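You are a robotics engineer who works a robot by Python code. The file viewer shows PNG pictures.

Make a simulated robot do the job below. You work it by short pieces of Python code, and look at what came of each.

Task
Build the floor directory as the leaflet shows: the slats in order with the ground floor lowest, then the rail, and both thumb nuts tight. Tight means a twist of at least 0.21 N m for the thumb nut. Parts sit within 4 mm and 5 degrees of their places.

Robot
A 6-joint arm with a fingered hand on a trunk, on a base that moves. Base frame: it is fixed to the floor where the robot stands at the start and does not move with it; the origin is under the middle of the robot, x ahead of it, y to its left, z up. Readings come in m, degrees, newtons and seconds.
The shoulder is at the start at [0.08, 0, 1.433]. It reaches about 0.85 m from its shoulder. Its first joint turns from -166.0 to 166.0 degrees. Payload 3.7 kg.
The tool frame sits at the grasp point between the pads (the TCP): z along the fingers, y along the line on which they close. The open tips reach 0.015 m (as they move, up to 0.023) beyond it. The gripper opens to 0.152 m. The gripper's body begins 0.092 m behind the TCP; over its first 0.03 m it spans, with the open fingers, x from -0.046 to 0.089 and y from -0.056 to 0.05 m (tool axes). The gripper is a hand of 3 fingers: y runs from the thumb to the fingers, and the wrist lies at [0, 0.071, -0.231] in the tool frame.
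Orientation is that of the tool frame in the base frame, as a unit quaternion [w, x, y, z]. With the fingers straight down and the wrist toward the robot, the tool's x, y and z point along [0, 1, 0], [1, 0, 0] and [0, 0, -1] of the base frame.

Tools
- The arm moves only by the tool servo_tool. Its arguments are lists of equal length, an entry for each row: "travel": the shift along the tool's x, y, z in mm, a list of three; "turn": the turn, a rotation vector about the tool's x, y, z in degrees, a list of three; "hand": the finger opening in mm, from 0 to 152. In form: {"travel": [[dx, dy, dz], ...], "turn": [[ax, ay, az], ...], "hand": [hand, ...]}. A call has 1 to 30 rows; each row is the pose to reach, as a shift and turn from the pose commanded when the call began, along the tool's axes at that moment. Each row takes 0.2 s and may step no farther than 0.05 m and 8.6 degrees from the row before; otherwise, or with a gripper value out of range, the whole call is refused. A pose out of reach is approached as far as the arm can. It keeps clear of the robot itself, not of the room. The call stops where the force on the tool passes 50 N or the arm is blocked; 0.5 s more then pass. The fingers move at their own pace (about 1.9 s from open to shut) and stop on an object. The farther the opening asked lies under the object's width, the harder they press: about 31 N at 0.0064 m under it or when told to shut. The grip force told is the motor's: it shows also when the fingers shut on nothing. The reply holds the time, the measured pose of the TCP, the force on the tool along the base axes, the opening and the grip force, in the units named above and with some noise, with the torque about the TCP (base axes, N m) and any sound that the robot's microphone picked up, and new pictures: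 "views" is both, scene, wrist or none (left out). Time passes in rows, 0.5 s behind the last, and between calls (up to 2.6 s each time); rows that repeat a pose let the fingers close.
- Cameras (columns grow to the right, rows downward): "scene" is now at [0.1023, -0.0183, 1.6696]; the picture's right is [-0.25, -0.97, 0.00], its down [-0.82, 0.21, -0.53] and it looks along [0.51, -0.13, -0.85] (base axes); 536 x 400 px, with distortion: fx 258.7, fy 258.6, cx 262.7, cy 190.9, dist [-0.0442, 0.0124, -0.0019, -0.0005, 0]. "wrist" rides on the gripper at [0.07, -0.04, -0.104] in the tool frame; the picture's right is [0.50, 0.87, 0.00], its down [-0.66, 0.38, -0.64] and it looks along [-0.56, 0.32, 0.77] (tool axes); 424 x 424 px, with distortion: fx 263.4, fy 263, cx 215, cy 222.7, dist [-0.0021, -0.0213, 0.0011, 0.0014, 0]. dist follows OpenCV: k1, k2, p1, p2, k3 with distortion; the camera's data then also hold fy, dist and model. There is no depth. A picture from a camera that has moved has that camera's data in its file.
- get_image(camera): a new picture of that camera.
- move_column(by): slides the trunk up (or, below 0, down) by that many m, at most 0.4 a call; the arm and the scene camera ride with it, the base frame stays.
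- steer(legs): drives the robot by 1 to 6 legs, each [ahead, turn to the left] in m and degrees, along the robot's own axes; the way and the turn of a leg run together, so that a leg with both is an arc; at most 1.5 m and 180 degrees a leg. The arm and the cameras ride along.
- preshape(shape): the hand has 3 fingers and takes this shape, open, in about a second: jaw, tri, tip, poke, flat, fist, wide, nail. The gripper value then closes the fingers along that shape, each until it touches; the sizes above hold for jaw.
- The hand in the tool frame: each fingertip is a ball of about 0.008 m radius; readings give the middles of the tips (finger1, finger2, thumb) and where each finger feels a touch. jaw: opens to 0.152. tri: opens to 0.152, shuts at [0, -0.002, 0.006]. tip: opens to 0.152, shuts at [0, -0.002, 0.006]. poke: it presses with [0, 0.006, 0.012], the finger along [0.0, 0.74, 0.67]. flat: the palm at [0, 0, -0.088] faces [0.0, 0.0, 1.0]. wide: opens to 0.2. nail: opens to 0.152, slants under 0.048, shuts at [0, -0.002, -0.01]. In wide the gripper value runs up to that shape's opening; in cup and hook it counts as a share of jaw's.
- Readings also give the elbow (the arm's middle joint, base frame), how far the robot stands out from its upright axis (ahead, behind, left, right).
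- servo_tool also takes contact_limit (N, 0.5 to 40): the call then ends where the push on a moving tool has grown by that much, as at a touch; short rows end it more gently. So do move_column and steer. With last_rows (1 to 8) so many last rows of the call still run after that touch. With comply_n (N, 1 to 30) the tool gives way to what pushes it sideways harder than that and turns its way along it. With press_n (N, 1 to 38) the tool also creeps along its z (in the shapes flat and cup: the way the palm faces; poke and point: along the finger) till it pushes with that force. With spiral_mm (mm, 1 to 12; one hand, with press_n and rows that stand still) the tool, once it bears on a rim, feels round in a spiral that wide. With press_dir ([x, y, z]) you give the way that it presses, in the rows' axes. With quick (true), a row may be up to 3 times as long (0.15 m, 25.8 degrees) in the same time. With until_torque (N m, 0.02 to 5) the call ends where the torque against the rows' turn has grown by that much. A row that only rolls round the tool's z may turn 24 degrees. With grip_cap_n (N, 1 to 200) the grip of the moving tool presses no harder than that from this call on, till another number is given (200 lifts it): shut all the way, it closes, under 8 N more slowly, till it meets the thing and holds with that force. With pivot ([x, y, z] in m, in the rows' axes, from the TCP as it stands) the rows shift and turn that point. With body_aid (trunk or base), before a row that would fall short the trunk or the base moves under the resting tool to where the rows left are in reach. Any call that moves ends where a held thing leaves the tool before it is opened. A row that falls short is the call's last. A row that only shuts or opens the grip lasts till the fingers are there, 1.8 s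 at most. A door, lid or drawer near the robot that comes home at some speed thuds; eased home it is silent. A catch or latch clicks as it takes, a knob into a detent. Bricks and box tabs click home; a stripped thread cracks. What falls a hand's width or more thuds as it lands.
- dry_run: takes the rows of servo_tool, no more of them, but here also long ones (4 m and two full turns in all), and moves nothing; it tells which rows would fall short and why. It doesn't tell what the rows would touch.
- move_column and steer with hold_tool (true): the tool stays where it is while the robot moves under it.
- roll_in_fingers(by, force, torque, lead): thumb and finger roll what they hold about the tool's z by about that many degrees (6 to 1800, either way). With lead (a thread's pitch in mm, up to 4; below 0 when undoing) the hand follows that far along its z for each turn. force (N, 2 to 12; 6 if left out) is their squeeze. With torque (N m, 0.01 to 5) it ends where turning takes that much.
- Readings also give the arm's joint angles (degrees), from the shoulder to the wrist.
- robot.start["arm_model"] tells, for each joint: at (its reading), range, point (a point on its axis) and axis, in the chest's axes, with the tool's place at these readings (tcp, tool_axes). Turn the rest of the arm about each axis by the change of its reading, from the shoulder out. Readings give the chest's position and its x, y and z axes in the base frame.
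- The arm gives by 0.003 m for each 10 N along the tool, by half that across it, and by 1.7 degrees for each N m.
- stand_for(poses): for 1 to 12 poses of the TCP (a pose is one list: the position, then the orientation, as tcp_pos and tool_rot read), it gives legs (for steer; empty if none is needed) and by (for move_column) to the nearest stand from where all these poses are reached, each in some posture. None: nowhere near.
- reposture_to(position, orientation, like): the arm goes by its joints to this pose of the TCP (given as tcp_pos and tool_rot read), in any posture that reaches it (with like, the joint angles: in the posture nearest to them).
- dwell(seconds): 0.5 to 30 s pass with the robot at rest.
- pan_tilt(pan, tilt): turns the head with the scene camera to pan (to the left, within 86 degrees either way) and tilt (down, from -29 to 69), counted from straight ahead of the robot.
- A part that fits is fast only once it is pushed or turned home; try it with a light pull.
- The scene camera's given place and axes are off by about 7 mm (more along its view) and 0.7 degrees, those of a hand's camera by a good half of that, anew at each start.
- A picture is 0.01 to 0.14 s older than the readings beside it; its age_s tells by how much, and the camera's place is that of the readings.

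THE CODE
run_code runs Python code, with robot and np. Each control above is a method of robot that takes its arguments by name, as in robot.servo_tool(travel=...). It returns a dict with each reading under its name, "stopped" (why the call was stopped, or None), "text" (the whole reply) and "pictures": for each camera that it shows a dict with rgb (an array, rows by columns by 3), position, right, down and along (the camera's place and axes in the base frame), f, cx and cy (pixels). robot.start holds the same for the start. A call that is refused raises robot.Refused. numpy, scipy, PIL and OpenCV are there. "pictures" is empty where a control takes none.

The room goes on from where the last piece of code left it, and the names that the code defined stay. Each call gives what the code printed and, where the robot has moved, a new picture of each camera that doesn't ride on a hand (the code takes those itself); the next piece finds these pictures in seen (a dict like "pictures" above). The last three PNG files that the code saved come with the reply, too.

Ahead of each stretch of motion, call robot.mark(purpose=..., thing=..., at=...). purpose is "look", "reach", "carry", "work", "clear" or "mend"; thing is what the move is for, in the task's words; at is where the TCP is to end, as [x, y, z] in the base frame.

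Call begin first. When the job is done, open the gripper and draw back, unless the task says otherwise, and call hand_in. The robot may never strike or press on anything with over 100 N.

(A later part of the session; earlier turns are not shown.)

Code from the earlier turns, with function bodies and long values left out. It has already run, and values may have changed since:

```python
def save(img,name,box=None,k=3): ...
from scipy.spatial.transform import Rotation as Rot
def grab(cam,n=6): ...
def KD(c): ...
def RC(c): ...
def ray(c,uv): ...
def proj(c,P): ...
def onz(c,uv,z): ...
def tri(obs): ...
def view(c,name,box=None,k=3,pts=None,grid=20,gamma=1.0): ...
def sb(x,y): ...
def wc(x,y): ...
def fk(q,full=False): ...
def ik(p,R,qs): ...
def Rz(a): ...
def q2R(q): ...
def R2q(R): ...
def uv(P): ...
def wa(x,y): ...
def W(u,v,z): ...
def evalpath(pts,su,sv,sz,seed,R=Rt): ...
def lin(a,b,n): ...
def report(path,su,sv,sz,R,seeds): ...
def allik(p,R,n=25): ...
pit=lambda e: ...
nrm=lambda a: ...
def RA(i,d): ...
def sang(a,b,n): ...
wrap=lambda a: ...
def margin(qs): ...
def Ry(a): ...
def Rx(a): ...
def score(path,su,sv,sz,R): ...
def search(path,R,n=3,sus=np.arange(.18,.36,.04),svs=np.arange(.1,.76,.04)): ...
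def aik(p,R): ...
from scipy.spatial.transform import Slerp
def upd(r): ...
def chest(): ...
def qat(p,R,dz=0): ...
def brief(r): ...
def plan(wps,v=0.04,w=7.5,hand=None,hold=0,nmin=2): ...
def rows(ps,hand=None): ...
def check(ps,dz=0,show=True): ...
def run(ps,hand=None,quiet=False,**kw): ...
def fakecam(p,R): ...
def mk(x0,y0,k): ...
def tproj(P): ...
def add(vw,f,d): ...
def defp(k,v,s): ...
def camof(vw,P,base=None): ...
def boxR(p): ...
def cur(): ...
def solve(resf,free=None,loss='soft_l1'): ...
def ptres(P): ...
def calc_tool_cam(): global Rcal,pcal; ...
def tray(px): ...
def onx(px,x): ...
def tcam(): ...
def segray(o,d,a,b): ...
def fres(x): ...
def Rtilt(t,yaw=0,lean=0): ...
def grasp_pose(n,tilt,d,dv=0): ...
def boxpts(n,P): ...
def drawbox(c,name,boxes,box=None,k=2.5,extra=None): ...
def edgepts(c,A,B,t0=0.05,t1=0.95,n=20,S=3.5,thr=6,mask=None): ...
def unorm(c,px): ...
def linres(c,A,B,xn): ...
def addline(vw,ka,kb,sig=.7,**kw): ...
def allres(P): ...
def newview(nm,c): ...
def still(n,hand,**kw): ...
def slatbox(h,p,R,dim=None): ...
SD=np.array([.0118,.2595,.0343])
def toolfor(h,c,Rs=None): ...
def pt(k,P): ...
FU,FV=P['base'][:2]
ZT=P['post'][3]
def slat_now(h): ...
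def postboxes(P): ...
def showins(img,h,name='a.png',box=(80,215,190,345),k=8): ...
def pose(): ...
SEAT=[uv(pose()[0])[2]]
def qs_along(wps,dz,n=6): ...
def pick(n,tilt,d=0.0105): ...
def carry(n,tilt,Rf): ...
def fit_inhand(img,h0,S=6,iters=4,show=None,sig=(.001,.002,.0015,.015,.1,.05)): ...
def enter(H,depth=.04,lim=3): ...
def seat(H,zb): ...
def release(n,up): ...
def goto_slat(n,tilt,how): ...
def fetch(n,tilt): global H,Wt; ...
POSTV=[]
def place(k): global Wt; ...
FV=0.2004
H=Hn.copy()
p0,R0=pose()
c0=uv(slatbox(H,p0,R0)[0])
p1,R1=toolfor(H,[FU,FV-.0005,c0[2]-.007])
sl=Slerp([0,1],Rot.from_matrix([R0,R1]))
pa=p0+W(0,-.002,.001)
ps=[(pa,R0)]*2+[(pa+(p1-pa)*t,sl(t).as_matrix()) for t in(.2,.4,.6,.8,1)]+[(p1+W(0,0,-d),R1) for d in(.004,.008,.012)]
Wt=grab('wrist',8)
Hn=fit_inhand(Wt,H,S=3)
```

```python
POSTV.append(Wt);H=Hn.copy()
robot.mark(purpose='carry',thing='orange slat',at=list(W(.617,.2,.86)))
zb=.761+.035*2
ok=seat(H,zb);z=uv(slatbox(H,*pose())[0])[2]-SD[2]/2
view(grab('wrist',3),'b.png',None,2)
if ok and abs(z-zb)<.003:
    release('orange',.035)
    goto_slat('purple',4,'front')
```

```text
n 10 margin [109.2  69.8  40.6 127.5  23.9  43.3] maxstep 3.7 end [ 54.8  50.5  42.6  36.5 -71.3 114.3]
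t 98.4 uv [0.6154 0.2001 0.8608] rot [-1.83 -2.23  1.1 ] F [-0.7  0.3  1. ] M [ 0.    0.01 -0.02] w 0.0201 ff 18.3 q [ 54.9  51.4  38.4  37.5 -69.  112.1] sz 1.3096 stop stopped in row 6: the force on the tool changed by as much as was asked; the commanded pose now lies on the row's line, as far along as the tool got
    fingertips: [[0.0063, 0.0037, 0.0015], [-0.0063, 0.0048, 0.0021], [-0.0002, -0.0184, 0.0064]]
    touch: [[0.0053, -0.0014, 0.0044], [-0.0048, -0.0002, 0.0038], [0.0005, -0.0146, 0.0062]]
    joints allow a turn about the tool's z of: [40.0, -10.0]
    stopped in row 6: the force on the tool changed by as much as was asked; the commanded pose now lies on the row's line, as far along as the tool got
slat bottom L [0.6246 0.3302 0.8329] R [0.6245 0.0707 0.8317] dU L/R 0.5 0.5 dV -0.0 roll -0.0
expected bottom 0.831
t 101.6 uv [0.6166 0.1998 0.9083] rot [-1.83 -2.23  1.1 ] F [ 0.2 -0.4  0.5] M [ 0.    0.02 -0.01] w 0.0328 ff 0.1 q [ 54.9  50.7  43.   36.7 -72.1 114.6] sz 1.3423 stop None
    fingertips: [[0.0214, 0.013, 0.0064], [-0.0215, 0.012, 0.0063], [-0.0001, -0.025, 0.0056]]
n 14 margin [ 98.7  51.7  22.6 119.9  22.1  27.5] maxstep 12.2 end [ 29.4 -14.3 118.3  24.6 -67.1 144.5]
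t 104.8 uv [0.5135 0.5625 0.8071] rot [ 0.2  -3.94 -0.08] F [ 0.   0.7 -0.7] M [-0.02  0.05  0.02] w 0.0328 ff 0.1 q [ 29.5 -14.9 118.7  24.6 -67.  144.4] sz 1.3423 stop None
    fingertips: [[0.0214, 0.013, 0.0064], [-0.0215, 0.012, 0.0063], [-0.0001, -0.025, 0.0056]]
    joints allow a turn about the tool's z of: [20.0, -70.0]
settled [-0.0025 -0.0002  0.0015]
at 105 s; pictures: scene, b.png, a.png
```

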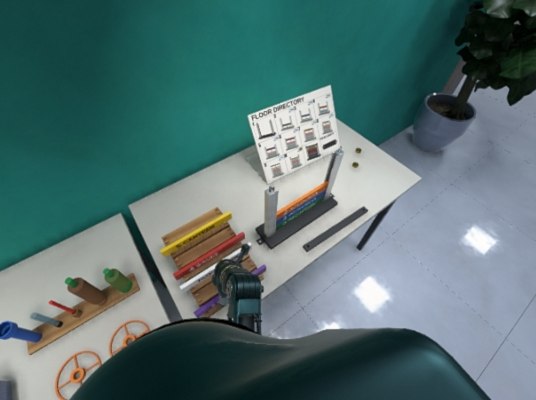

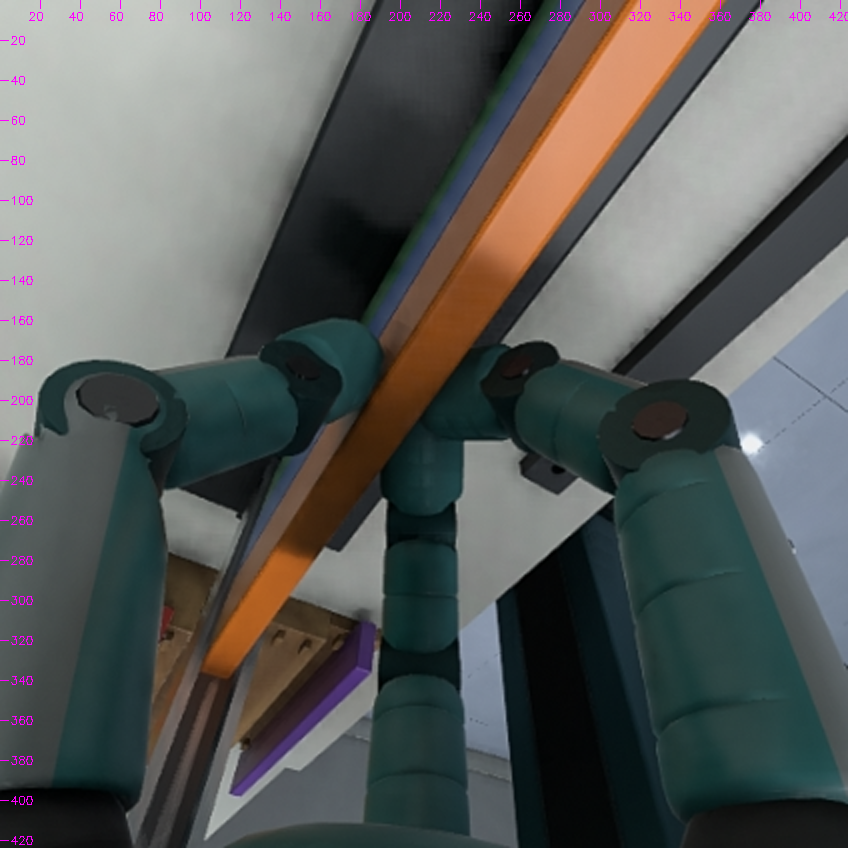

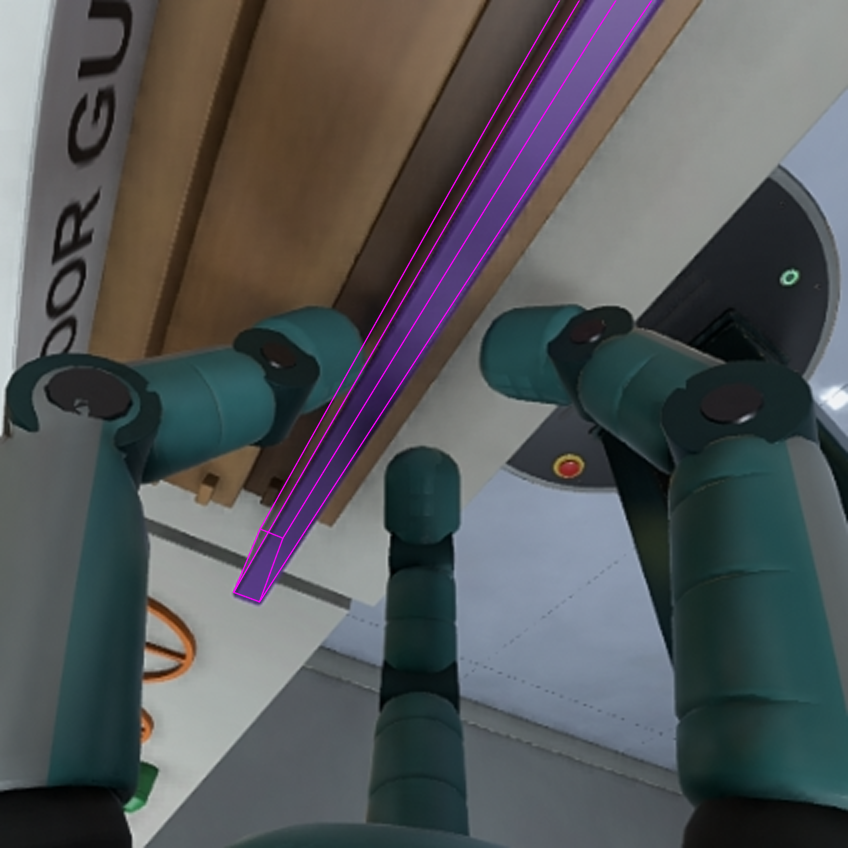

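```python
def carry(n,tilt,Rf):
    p0,R0=pose();g=uv(p0)
    robot.mark(purpose='carry',thing=n+' slat',at=list(W(.617,.2,SEAT[-1]+.035)))
    um=max(g[0],.655)
    ps=plan([(p0+W(0,0,.015),R0),(p0+W(0,0,.07),R0),(W(um,.535,1.0),R0),(W(max(um-.03,.675),.44,1.06),R0),(W(.665,.30,1.073),Rf),(W(.63,.215,1.074),Rf),(W(.6165,.2005,1.073),Rf)],v=.038)
    if not check(ps): return False
    r=run(ps);return r['stopped'] is None
fetch('purple',4)
```

```text
t 107.9 uv [0.5156 0.5626 0.7801] rot [ 0.14 -4.04 -0.08] F [-0.  -0.1 -0.1] M [-0.02  0.01  0.03] w 0.0178 ff 17.5 q [ 29.2 -15.  113.   25.7 -61.6 142. ] sz 1.3419 stop None
    mean force: [-0.1, 0.26, 0.0]
    fingertips: [[0.0067, 0.0044, 0.002], [-0.0078, 0.0039, 0.0029], [0.0003, -0.0188, 0.0058]]
    touch: [[0.0061, -0.0002, 0.0058], [-0.0074, -0.0011, 0.0059], [-0.0001, -0.0147, 0.0066]]
    joints allow a turn about the tool's z of: [20.0, -80.0]
n 19 margin [108.8  51.3  15.4 128.4   9.3   6.8] maxstep 8.0 end [ 55.2  59.1  61.5  35.6 -94.5 132.1]
t 112.2 uv [0.6168 0.2011 1.0777] rot [-0.3  -2.8   0.11] F [-0.4  0.8 -0.9] M [-0.01 -0.   -0.02] w 0.0177 ff 18.5 q [ 55.1  59.1  62.4  35.8 -94.8 132.4] sz 1.3419 stop None
    fingertips: [[0.0068, 0.004, 0.0009], [-0.0068, 0.0037, 0.0025], [-0.001, -0.0188, 0.0069]]
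    touch: [[0.005, -0.0014, 0.0051], [-0.0055, -0.0007, 0.0069], [0.0008, -0.0138, 0.0058]]
    joints allow a turn about the tool's z of: [40.0, -40.0]
inhand [-0.0006 -0.0073  0.0109] deg [ 0.51  3.02 -0.35] n 62 rms 0.60
slat bottom L [0.6276 0.3305 1.0498] R [0.6263 0.071  1.0488] dU L/R 3.6 2.3 dV 0.2 roll 0.2
at 112 s; pictures: scene, a.png, b.png
```

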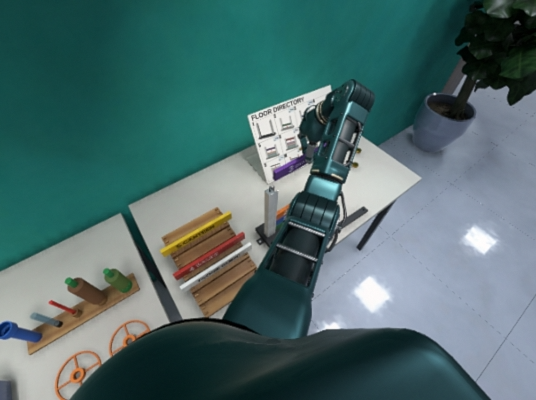

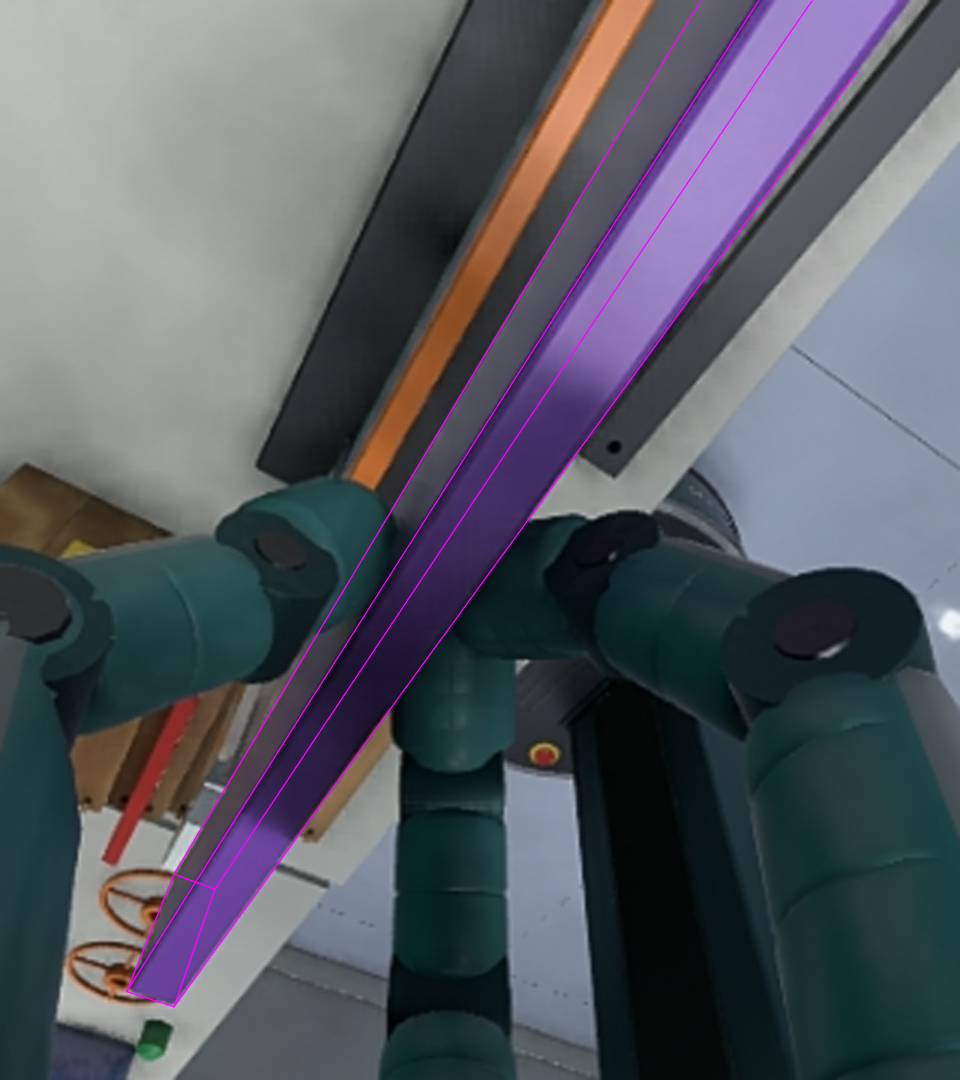

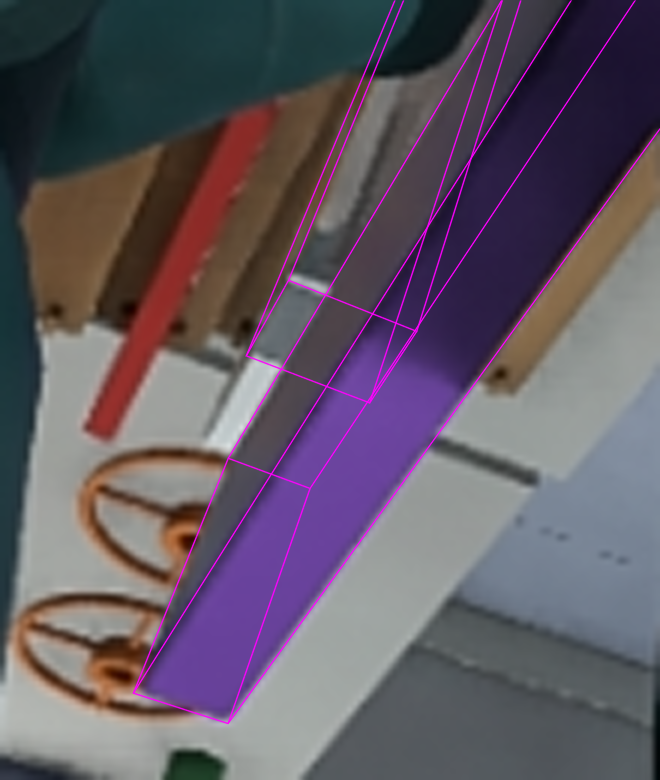

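```python
def enter(H,depth=.04,lim=3,K=.8):
    p0,R0=pose();z0=uv(slatbox(H,p0,R0)[0])[2]
    p,R=toolfor(H,[FU,FV,z0]);p=p0+(p-p0)*K;sl=Slerp([0,1],Rot.from_matrix([R0,R]))
    ps=[(p0+(p-p0)*t+W(0,0,-d),sl(t).as_matrix()) for t,d in((.4,.003),(.8,.007),(1,.012))]
    tot=z0-(ZT+.017-depth)
    ps+=[(p+W(0,0,-d),R) for d in np.linspace(.017,tot,int((tot-.017)/.0048)+2)]
    check(ps);r=run(ps,contact_limit=lim);slat_now(H);return r['stopped'] is None
if place(3):
    release('purple',.035)
    goto_slat('red',4,'front')
```

```text
n 17 margin [108.7  65.   55.5 128.1  20.7  40. ] maxstep 0.6 end [ 55.3  53.5  57.5  35.9 -86.3 125.8]
t 116.1 uv [0.6151 0.2016 1.0003] rot [-0.39 -2.74  0.69] F [-0.7  0.6 -1.6] M [0.01 0.   0.02] w 0.0174 ff 18.1 q [ 55.4  53.2  57.8  35.9 -86.9 125.7] sz 1.3419 stop None
    fingertips: [[0.0068, 0.004, 0.0009], [-0.006, 0.0041, 0.0024], [0.0, -0.0182, 0.0065]]
    touch: [[0.0046, -0.0008, 0.0048], [-0.0054, -0.0008, 0.0062], [-0.0003, -0.0138, 0.0064]]
    joints allow a turn about the tool's z of: [40.0, -30.0]
slat bottom L [0.6222 0.3325 0.9728] R [0.623  0.073  0.9719] dU L/R -1.9 -1.1 dV 2.2 roll 0.4
inhand [-0.0008 -0.0082  0.0108] deg [-0.33 -0.57 -0.17] n 61 rms 0.73
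n 7 margin [108.6  71.2  38.9 125.8  29.1  46.7] maxstep 3.6 end [ 55.4  51.4  40.9  38.2 -71.4 114.3]
t 119.6 uv [0.6148 0.2006 0.8962] rot [-0.7  -3.22  0.27] F [-0.2  1.1 -0.4] M [ 0.08 -0.02  0.04] w 0.017 ff 17.8 q [ 55.5  51.5  38.4  38.8 -69.3 112.5] sz 1.3425 stop stopped in row 6: the force on the tool changed by as much as was asked; the commanded pose now lies on the row's line, as far along as the tool got
    fingertips: [[0.0059, 0.0037, 0.0008], [-0.006, 0.0041, 0.0024], [-0.0003, -0.0195, 0.0071]]
    touch: [[0.0043, -0.0005, 0.0045], [-0.0053, -0.0013, 0.0056], [0.0008, -0.0145, 0.0064]]
    joints allow a turn about the tool's z of: [40.0, -10.0]
    stopped in row 6: the force on the tool changed by as much as was asked; the commanded pose now lies on the row's line, as far along as the tool got
slat bottom L [0.6235 0.3297 0.8681] R [0.6229 0.0703 0.8694] dU L/R -0.6 -1.1 dV -0.3 roll -0.1
expected bottom 0.866
t 122.9 uv [0.6148 0.1973 0.9419] rot [-0.96 -3.2   0.27] F [-0.2 -0.8 -0.4] M [ 0.02  0.01 -0.01] w 0.033 ff 0.0 q [ 55.5  51.3  41.8  38.  -71.7 114.6] sz 1.3756 stop None
    fingertips: [[0.0217, 0.0123, 0.006], [-0.0218, 0.0122, 0.0058], [0.0, -0.0252, 0.0065]]
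n 15 margin [ 99.   64.4  32.3 120.   22.5  14.8] maxstep 12.7 end [ 16.9   4.4  99.7  16.1 -63.  157.2]
t 126.3 uv [0.6418 0.5617 0.8436] rot [-0.12 -4.01 -0.24] F [-0.1 -0.4 -0.6] M [-0.    0.01 -0.02] w 0.033 ff 0.0 q [ 16.8   4.3 100.   16.  -63.  157.4] sz 1.3762 stop None
    fingertips: [[0.0217, 0.0123, 0.006], [-0.0205, 0.012, 0.0057], [0.0, -0.0252, 0.0065]]
    joints allow a turn about the tool's z of: [10.0, -100.0]
settled [ 0.001   0.0012 -0.0002]
at 126 s; pictures: scene, b.png, a.png
```

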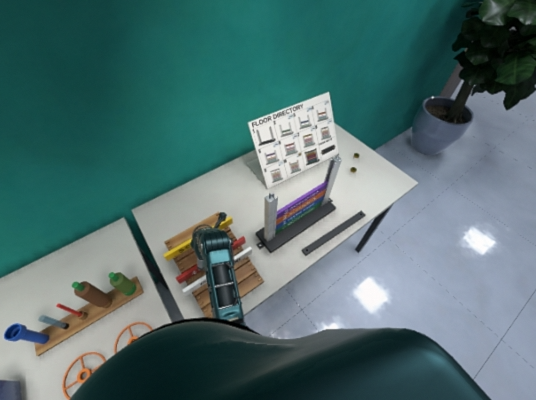

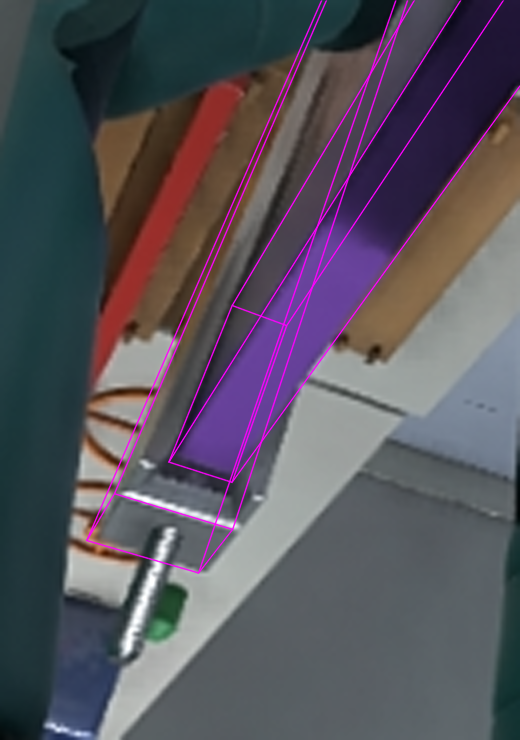

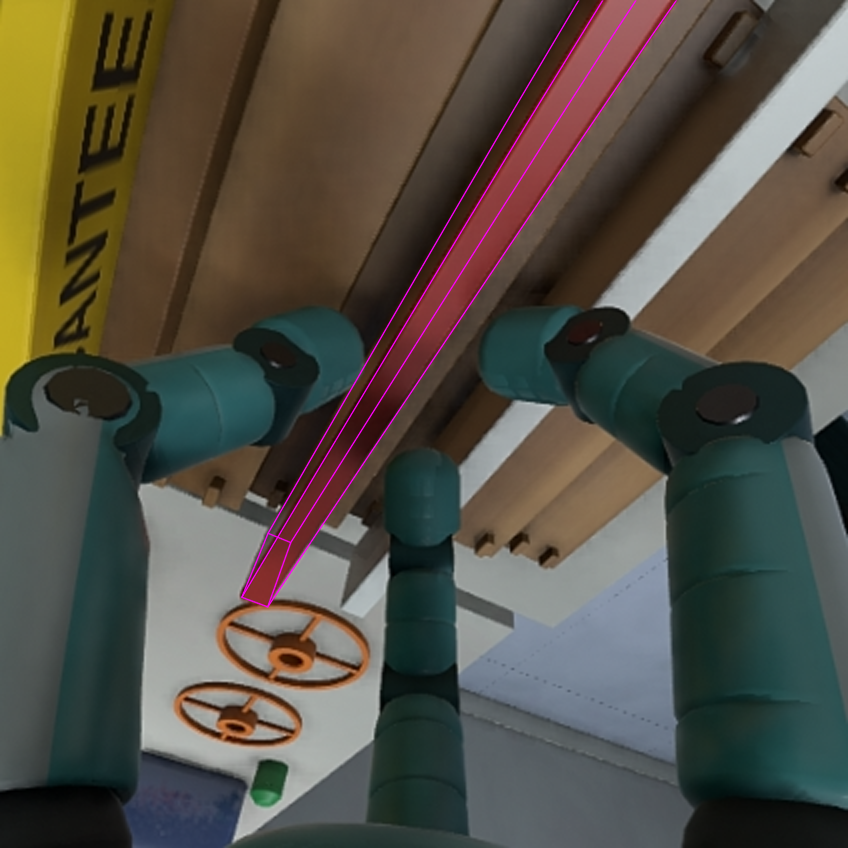

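```python
def place(k,depth=.04):
    global Wt
    if not enter(H,depth): return False
    Wt=grab('wrist',8);POSTV.append(Wt);showins(Wt,H,'b.png',box=(60,215,190,400),k=4)
    Hn=fit_inhand(Wt,H,S=3)
    if abs(Hn[3]-H[3])>.025 or abs(Hn[5]-H[5])>.025: return False
    zb=.7608+.036*k
    ok=seat(H,zb)
    z=uv(slatbox(H,*pose())[0])[2]-SD[2]/2
    return ok and abs(z-zb)<.003
fetch('red',4)
```

```text
t 129.6 uv [0.6406 0.5615 0.816 ] rot [-0.27 -4.04  0.18] F [-0.8 -0.2 -0.6] M [-0.    0.01 -0.01] w 0.0183 ff 18.4 q [ 16.9   3.9  94.5  17.1 -57.5 155. ] sz 1.3762 stop None
    mean force: [0.45, -0.28, 0.06]
    fingertips: [[0.0079, 0.0057, 0.0014], [-0.0082, 0.0053, 0.0023], [-0.0006, -0.0171, 0.0062]]
    touch: [[0.0078, -0.0007, 0.0071], [-0.0083, -0.001, 0.0053], [0.0004, -0.0131, 0.0055]]
    joints allow a turn about the tool's z of: [10.0, -110.0]
n 17 margin [108.7  67.6  29.1 128.5  14.5   8.8] maxstep 7.7 end [ 55.3  56.4  59.8  35.5 -90.9 129.5]
t 133.5 uv [0.6172 0.1997 1.0733] rot [ 0.08 -2.64  0.27] F [-0.2  0.1 -1.2] M [ 0.    0.01 -0.02] w 0.0188 ff 17.6 q [ 55.3  56.8  59.1  35.7 -90.8 129.2] sz 1.3762 stop None
    fingertips: [[0.0078, 0.0043, 0.0024], [-0.0077, 0.0048, 0.0002], [-0.0006, -0.0171, 0.0062]]
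    touch: [[0.007, -0.0007, 0.0079], [-0.0079, -0.0016, 0.0058], [0.0003, -0.0129, 0.0061]]
    joints allow a turn about the tool's z of: [40.0, -40.0]
inhand [-0.0007 -0.0067  0.0101] deg [0.66 2.44 0.31] n 64 rms 0.56
slat bottom L [0.6234 0.3298 1.0486] R [0.6258 0.0703 1.0451] dU L/R -0.6 1.7 dV -0.6 roll -0.2
at 133 s; pictures: scene, a.png, b.png
```

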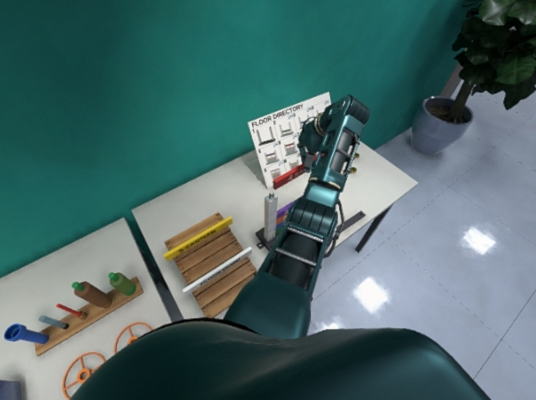

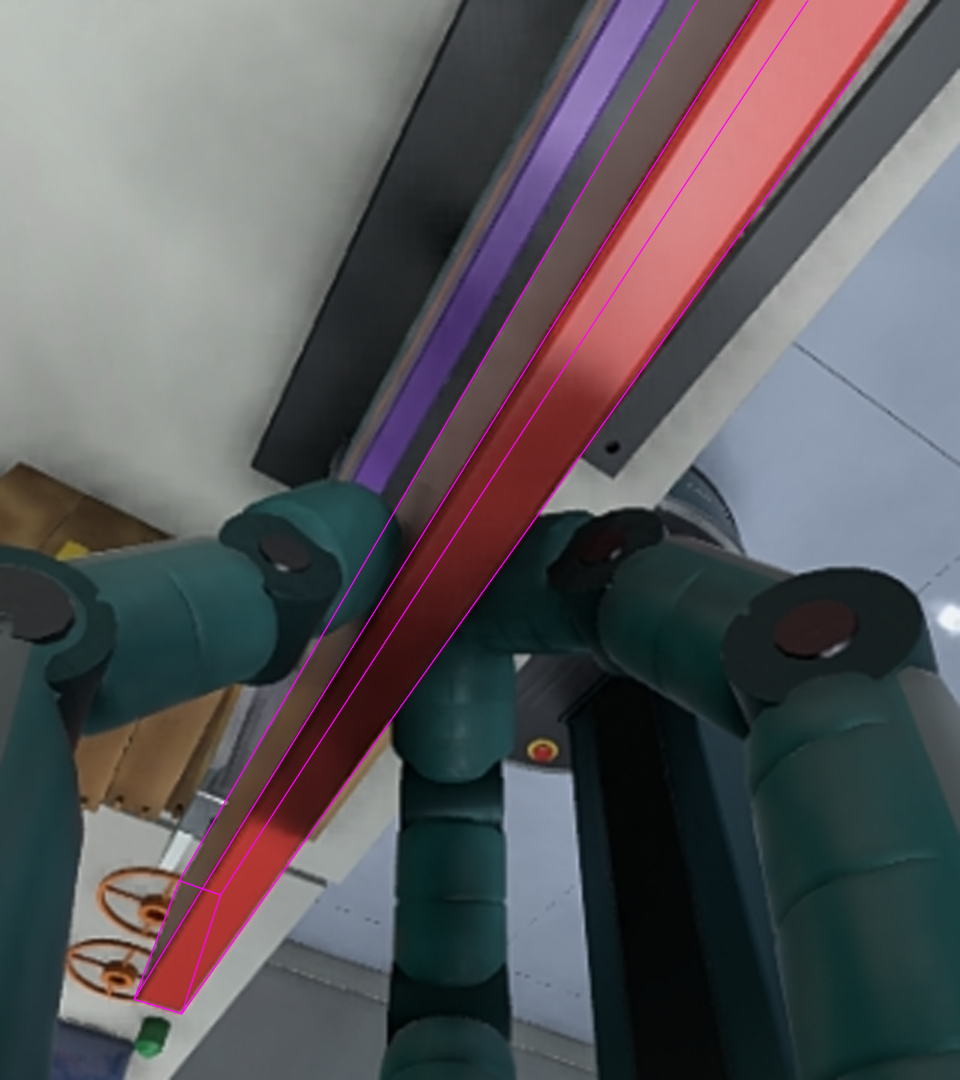

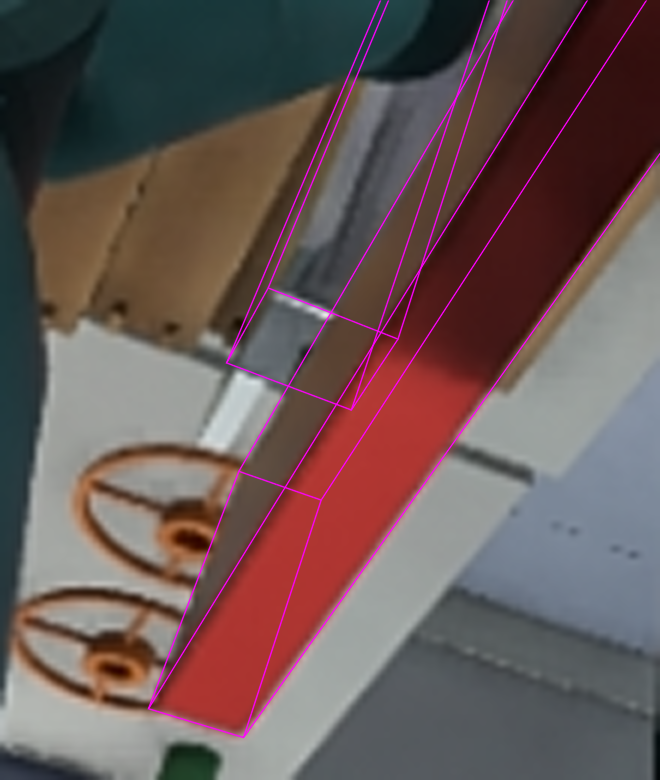

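```python
if place(4):
    release('red',0)
    goto_slat('yellow',4,'over')
```

```text
n 16 margin [108.8  67.7  51.2 128.6  24.6  42.9] maxstep 0.7 end [ 55.1  52.   53.2  35.4 -81.3 123.1]
t 137.3 uv [0.6157 0.2022 0.9995] rot [-0.52 -2.52 -0.39] F [-0.3 -0.5 -1.4] M [-0.01  0.   -0.03] w 0.0192 ff 17.6 q [ 55.   51.4  54.3  35.4 -81.7 123.5] sz 1.3762 stop None
    fingertips: [[0.0076, 0.0047, 0.0013], [-0.0082, 0.0043, 0.002], [-0.0006, -0.0171, 0.0062]]
    touch: [[0.0075, -0.001, 0.0075], [-0.0079, -0.0006, 0.0061], [-0.0003, -0.0122, 0.0061]]
    joints allow a turn about the tool's z of: [40.0, -30.0]
slat bottom L [0.6247 0.3328 0.9725] R [0.6239 0.0733 0.9719] dU L/R 0.7 -0.1 dV 2.6 roll -0.0
inhand [-0.0008 -0.0065  0.0104] deg [0.47 2.13 0.32] n 63 rms 0.59
n 5 margin [108.9  72.6  39.9 126.9  34.6  49.2] maxstep 3.4 end [ 55.1  51.4  41.9  37.1 -71.7 115.9]
t 140.7 uv [0.6172 0.2002 0.9309] rot [-0.85 -2.18 -0.39] F [-0.4  0.9  0.6] M [ 0.    0.01 -0.02] w 0.0187 ff 18.0 q [ 55.   51.9  38.4  37.4 -69.2 113.9] sz 1.3752 stop stopped in row 7: the force on the tool changed by as much as was asked; the commanded pose now lies on the row's line, as far along as the tool got
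    fingertips: [[0.0076, 0.0047, 0.0013], [-0.0082, 0.0043, 0.002], [-0.0006, -0.0171, 0.0062]]
    touch: [[0.008, -0.0015, 0.007], [-0.0081, -0.0013, 0.0064], [0.0001, -0.013, 0.0061]]
    joints allow a turn about the tool's z of: [40.0, -10.0]
    stopped in row 7: the force on the tool changed by as much as was asked; the commanded pose now lies on the row's line, as far along as the tool got
slat bottom L [0.6251 0.33   0.9035] R [0.6243 0.0705 0.9047] dU L/R 1.1 0.3 dV -0.1 roll 0.3
expected bottom 0.9048
t 142.8 uv [0.6162 0.198  0.9424] rot [-0.85 -2.18 -0.39] F [ 0.1 -0.5  0. ] M [-0.02 -0.01  0.  ] w 0.0343 ff 0.1 q [ 55.1  51.7  41.4  36.9 -71.4 115.6] sz 1.3752 stop None
    fingertips: [[0.0209, 0.012, 0.0058], [-0.021, 0.0125, 0.0071], [0.0006, -0.0257, 0.0064]]
    joints allow a turn about the tool's z of: [40.0, -10.0]
n 16 margin [109.3  71.3  41.9 128.1  17.6   8.3] maxstep 9.6 end [ 12.5  18.4  85.6  12.9 -61.9 161.8]
t 146.3 uv [0.7238 0.5617 0.866 ] rot [ 0.07 -3.72  0.75] F [ 0.6  0.2 -0.8] M [ 0.03  0.   -0.06] w 0.0343 ff 0.2 q [ 12.6  18.1  86.2  13.4 -62.6 161. ] sz 1.3752 stop None
    fingertips: [[0.0209, 0.012, 0.0058], [-0.021, 0.0125, 0.0071], [0.0006, -0.0257, 0.0064]]
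    joints allow a turn about the tool's z of: [0.0, -340.0]
settled [-0.0012  0.0011  0.0019]
at 146 s; pictures: scene, b.png, a.png
```

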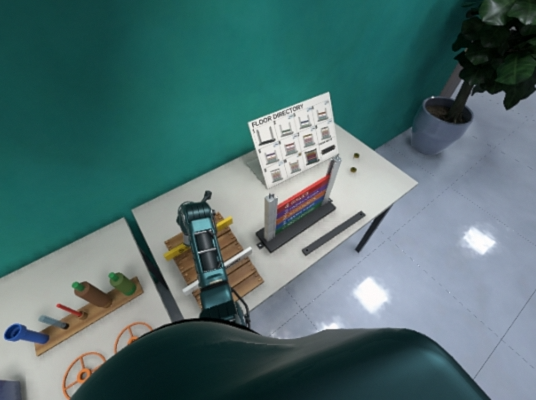

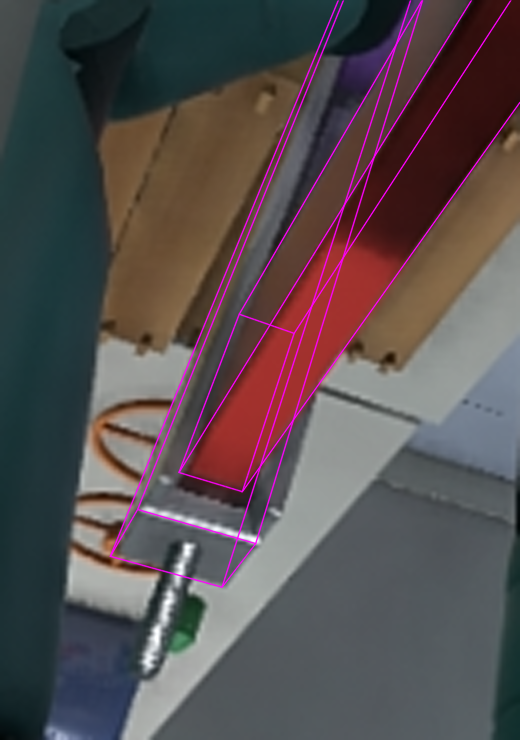

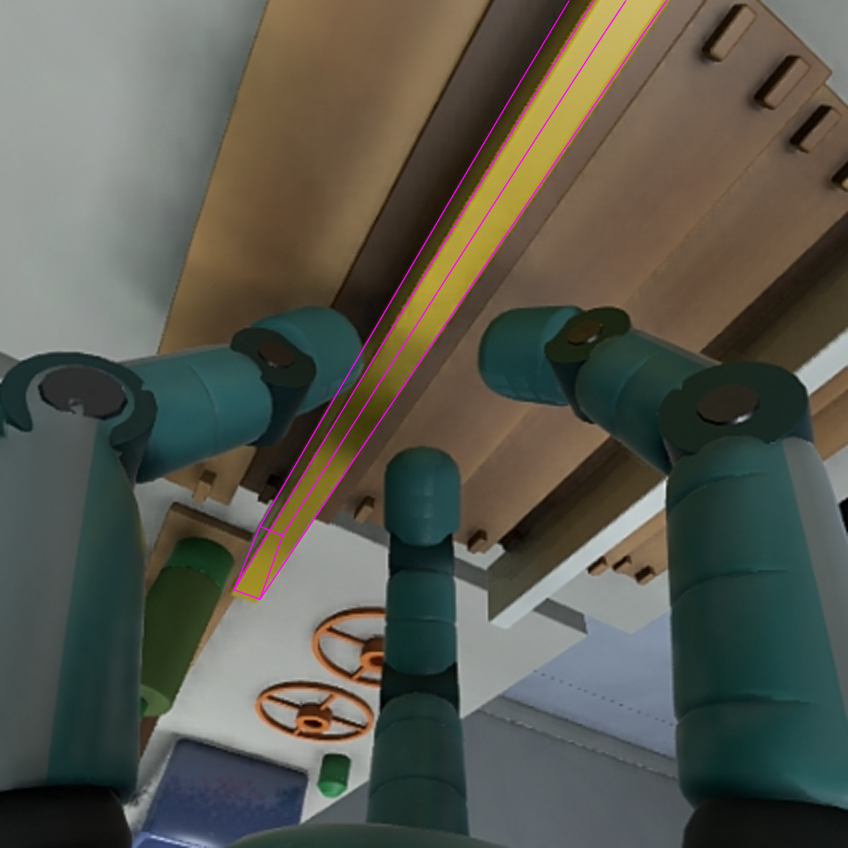

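```python
FV=0.2000
fetch('yellow',4)
```

```text
t 150.0 uv [0.7258 0.5618 0.8401] rot [-0.11 -4.42 -0.24] F [-1.7  0.1 -0.7] M [-0.    0.05  0.04] w 0.0194 ff 18.1 q [ 12.6  17.8  80.7  13.7 -56.2 160.6] sz 1.3752 stop None
    mean force: [-0.89, 0.21, -0.02]
    fingertips: [[0.008, 0.0041, 0.0032], [-0.0079, 0.005, 0.0027], [-0.0004, -0.0193, 0.0058]]
    touch: [[0.0069, -0.0013, 0.0075], [-0.0073, -0.0015, 0.0074], [0.0, -0.0137, 0.0058]]
    joints allow a turn about the tool's z of: [0.0, -120.0]
n 16 margin [108.8  67.6  43.1 128.5  17.1   6.7] maxstep 7.5 end [ 55.2  56.4  60.   35.5 -91.  129.7]
t 153.7 uv [0.6172 0.1988 1.0747] rot [-0.02 -2.58  0.43] F [ 0.9 -1.2 -0.6] M [-0.01 -0.02  0.04] w 0.0201 ff 17.8 q [ 55.3  57.   58.8  35.8 -90.7 129. ] sz 1.3752 stop None
    fingertips: [[0.0087, 0.0057, 0.0027], [-0.0079, 0.005, 0.0027], [0.0003, -0.0178, 0.0053]]
    touch: [[0.0079, -0.0012, 0.0056], [-0.0078, -0.0012, 0.0053], [-0.0003, -0.0129, 0.0049]]
    joints allow a turn about the tool's z of: [40.0, -40.0]
inhand [-0.0004 -0.0064  0.0117] deg [-0.99  0.08  0.52] n 65 rms 0.68
slat bottom L [0.6256 0.3293 1.044 ] R [0.6289 0.0699 1.0481] dU L/R 1.6 4.9 dV -0.1 roll -2.5
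at 154 s; pictures: scene, a.png, b.png
```

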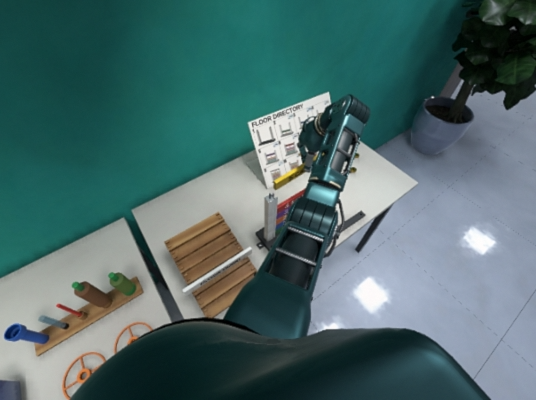

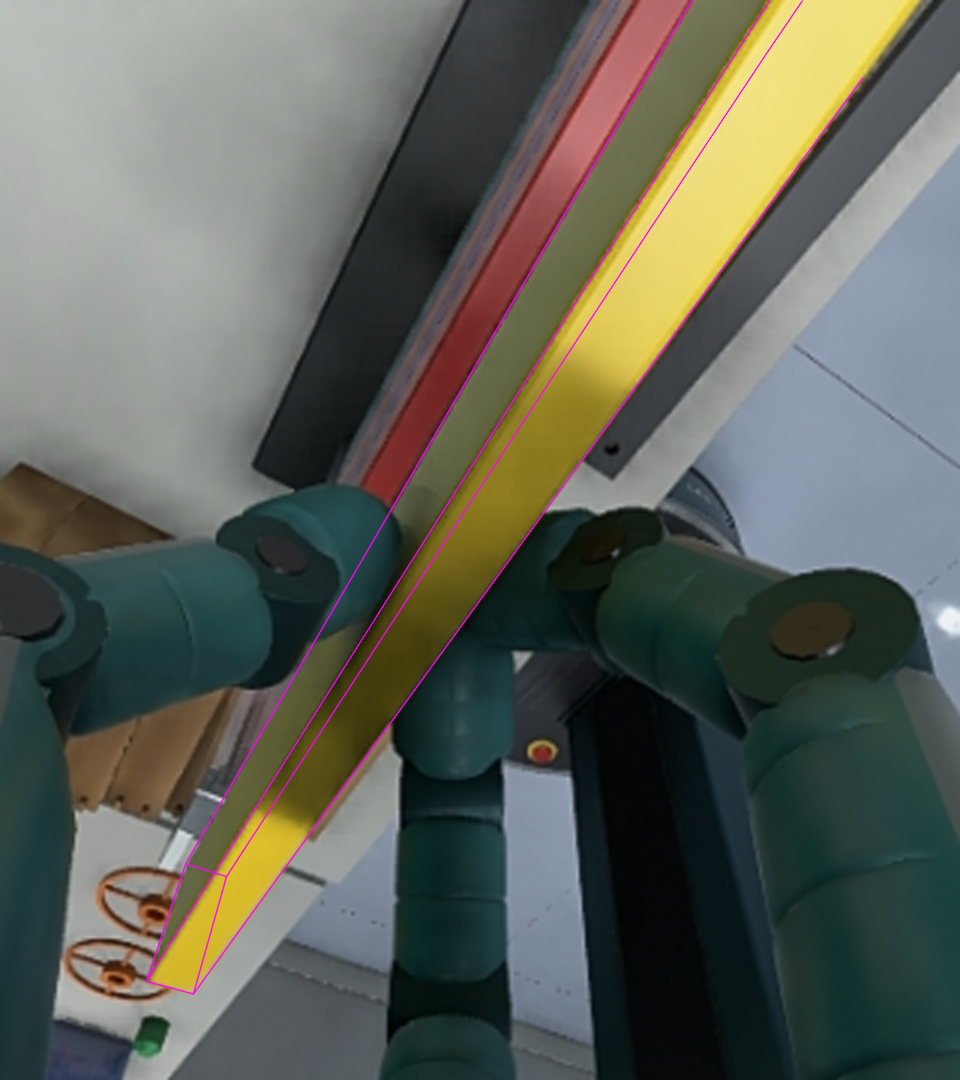

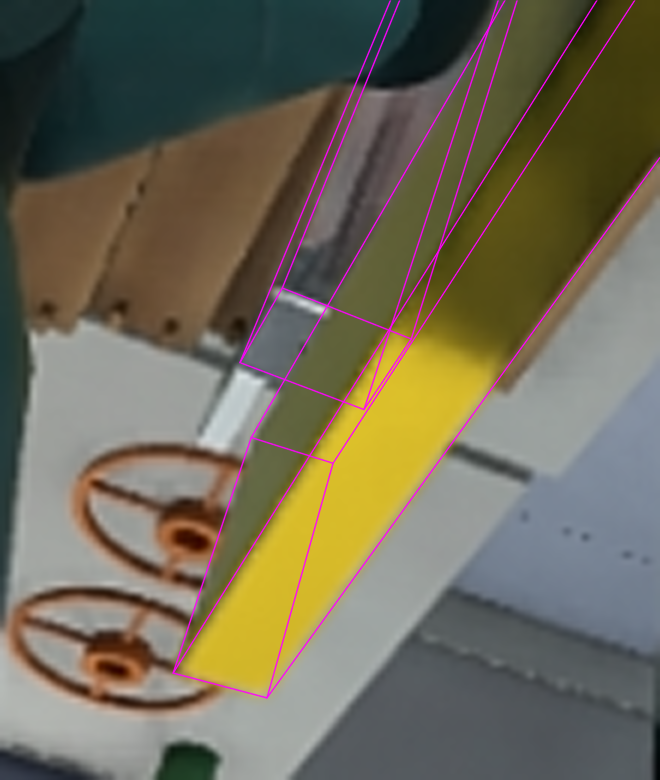

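```python
Wt=grab('wrist',8);print(uv(pose()[0]))
H=fit_inhand(Wt,H,S=3);slat_now(H);showins(Wt,H,'b.png',k=6)
```

```text
[0.6196 0.1994 1.0745]
inhand [-0.001  -0.0064  0.0118] deg [-1.09  0.07  0.55] n 65 rms 0.62
slat bottom L [0.6255 0.3299 1.0437] R [0.629  0.0704 1.0482] dU L/R 1.5 4.9 dV 0.4 roll -2.5
at 154 s; pictures: b.png
```

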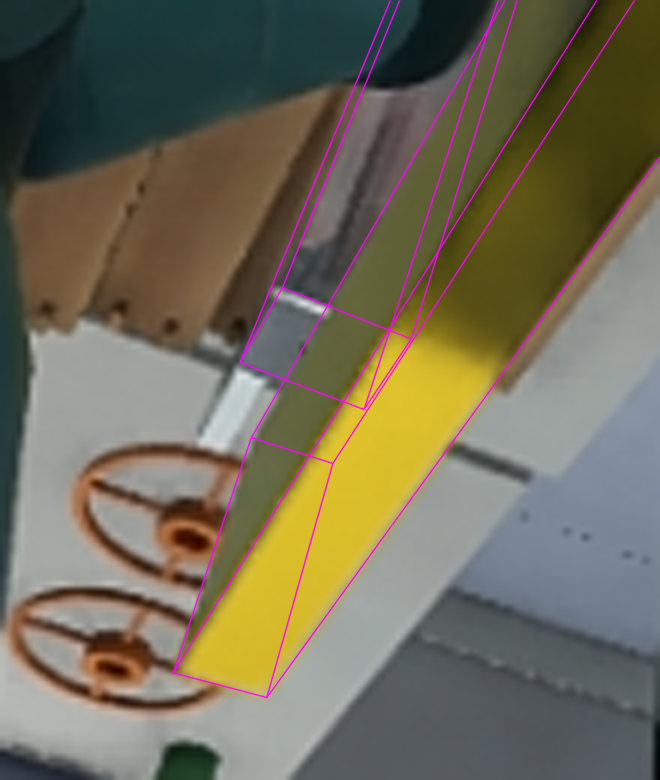

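```python
H[0]=-.0004
if place(5):
    release('yellow',0)
    goto_slat('white',4,'front')
```

```text
n 16 margin [109.2  65.9  45.7 129.2  24.5  42.5] maxstep 1.6 end [ 54.4  55.2  47.7  34.  -81.3 123.8]
t 157.4 uv [0.6157 0.1997 1.0031] rot [ 1.08 -0.01 -0.39] F [-0.2  0.4 -1.1] M [-0.01  0.04  0.  ] w 0.0208 ff 18.1 q [ 54.7  54.8  48.2  34.1 -81.6 123.5] sz 1.3752 stop None
    fingertips: [[0.0087, 0.0057, 0.0027], [-0.0079, 0.005, 0.0027], [0.0003, -0.0178, 0.0053]]
    touch: [[0.0076, -0.0009, 0.0058], [-0.0084, -0.0014, 0.0035], [-0.0004, -0.0128, 0.0056]]
    joints allow a turn about the tool's z of: [40.0, -20.0]
slat bottom L [0.6236 0.3311 0.9724] R [0.624  0.0716 0.9728] dU L/R -0.5 -0.0 dV 1.4 roll 0.0
inhand [-0.0005 -0.0063  0.012 ] deg [-1.51  0.17  0.44] n 66 rms 0.42
n 3 margin [109.5  69.2  41.8 129.5  34.6  49. ] maxstep 1.7 end [ 54.5  54.8  43.8  34.5 -77.9 121.3]
t 159.6 uv [0.6169 0.2003 0.9785] rot [ 1.34 -0.04 -0.97] F [-0.8  0.8 -1. ] M [-0.02 -0.01  0.03] w 0.02 ff 17.8 q [ 54.6  55.   42.9  34.6 -77.5 121.2] sz 1.3751 stop stopped in row 3: the force on the tool changed by as much as was asked; the commanded pose now lies on the row's line, as far along as the tool got
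    fingertips: [[0.0081, 0.0043, 0.0037], [-0.0079, 0.005, 0.0027], [0.0003, -0.0178, 0.0053]]
    touch: [[0.008, -0.0014, 0.0045], [-0.008, -0.0012, 0.0036], [-0.0002, -0.0123, 0.0048]]
    joints allow a turn about the tool's z of: [40.0, -10.0]
    stopped in row 3: the force on the tool changed by as much as was asked; the commanded pose now lies on the row's line, as far along as the tool got
slat bottom L [0.6252 0.3315 0.95  ] R [0.6235 0.072  0.9481] dU L/R 1.2 -0.5 dV 1.6 roll 0.1
expected bottom 0.9408000000000001
at 160 s; pictures: scene, b.png
```

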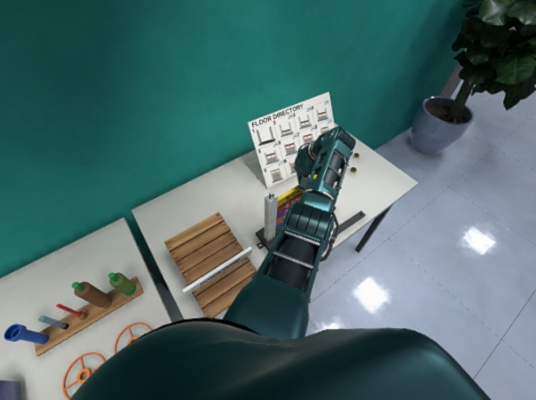

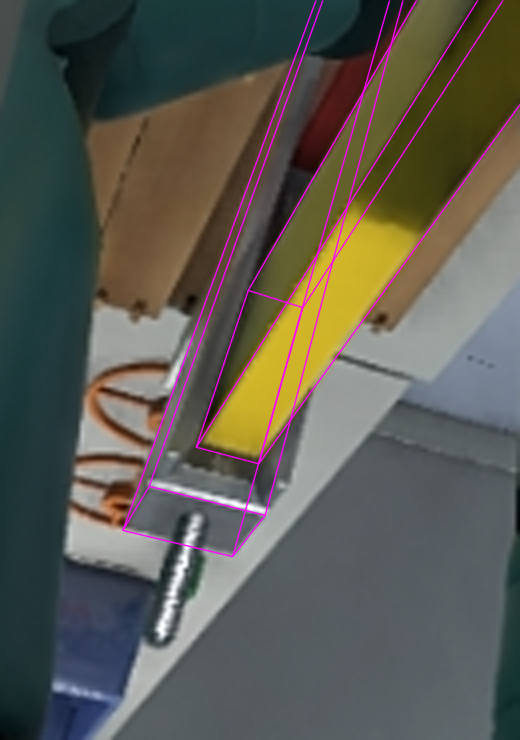

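```python
zb=.7608+.036*5
ok=seat(H,zb);z=uv(slatbox(H,*pose())[0])[2]-SD[2]/2
if ok and abs(z-zb)<.003:
    release('yellow',0)
    goto_slat('white',4,'front')
```

```text
t 161.3 uv [0.6163 0.2002 0.9691] rot [ 1.02 -0.11 -0.3 ] F [-1.4  0.4  0.9] M [ 0.01 -0.04 -0.01] w 0.0203 ff 18.5 q [ 54.6  54.9  40.6  35.  -75.5 119.2] sz 1.3759 stop stopped in row 5: the force on the tool changed by as much as was asked; the commanded pose now lies on the row's line, as far along as the tool got
    fingertips: [[0.0081, 0.0043, 0.0037], [-0.0079, 0.005, 0.0027], [0.0003, -0.0178, 0.0053]]
    touch: [[0.0078, -0.0009, 0.005], [-0.0078, -0.0009, 0.0046], [0.0001, -0.0136, 0.0043]]
    joints allow a turn about the tool's z of: [40.0, -10.0]
    stopped in row 5: the force on the tool changed by as much as was asked; the commanded pose now lies on the row's line, as far along as the tool got
slat bottom L [0.6229 0.3297 0.9399] R [0.6232 0.0702 0.9403] dU L/R -1.1 -0.9 dV -0.0 roll -0.0
expected bottom 0.9408000000000001
t 163.3 uv [0.6182 0.1986 0.9803] rot [ 0.86 -0.14 -0.3 ] F [ 0.7  0.3 -0.6] M [0.03 0.01 0.01] w 0.0344 ff 0.0 q [ 54.6  55.1  42.9  34.6 -77.3 120.6] sz 1.3752 stop None
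    fingertips: [[0.0211, 0.0115, 0.0062], [-0.0214, 0.0119, 0.0064], [0.0, -0.0247, 0.0062]]
    joints allow a turn about the tool's z of: [40.0, -10.0]
n 15 margin [ 99.   62.8  32.9 119.7  18.3  18.2] maxstep 14.4 end [ 19.7  -2.2 105.1  18.3 -62.6 153.8]
t 166.8 uv [0.5988 0.5601 0.8327] rot [ 0.02 -4.23 -0.08] F [-0.1 -0.3 -0.4] M [ 0.   -0.01  0.  ] w 0.0341 ff 0.0 q [ 20.1  -2.4 105.3  18.6 -62.5 153.5] sz 1.3752 stop None
    fingertips: [[0.0211, 0.0115, 0.0062], [-0.0214, 0.0119, 0.0064], [0.0, -0.0247, 0.0062]]
    joints allow a turn about the tool's z of: [10.0, -90.0]
settled [-0.0008 -0.0011 -0.0003]
at 167 s; pictures: scene, a.png
```

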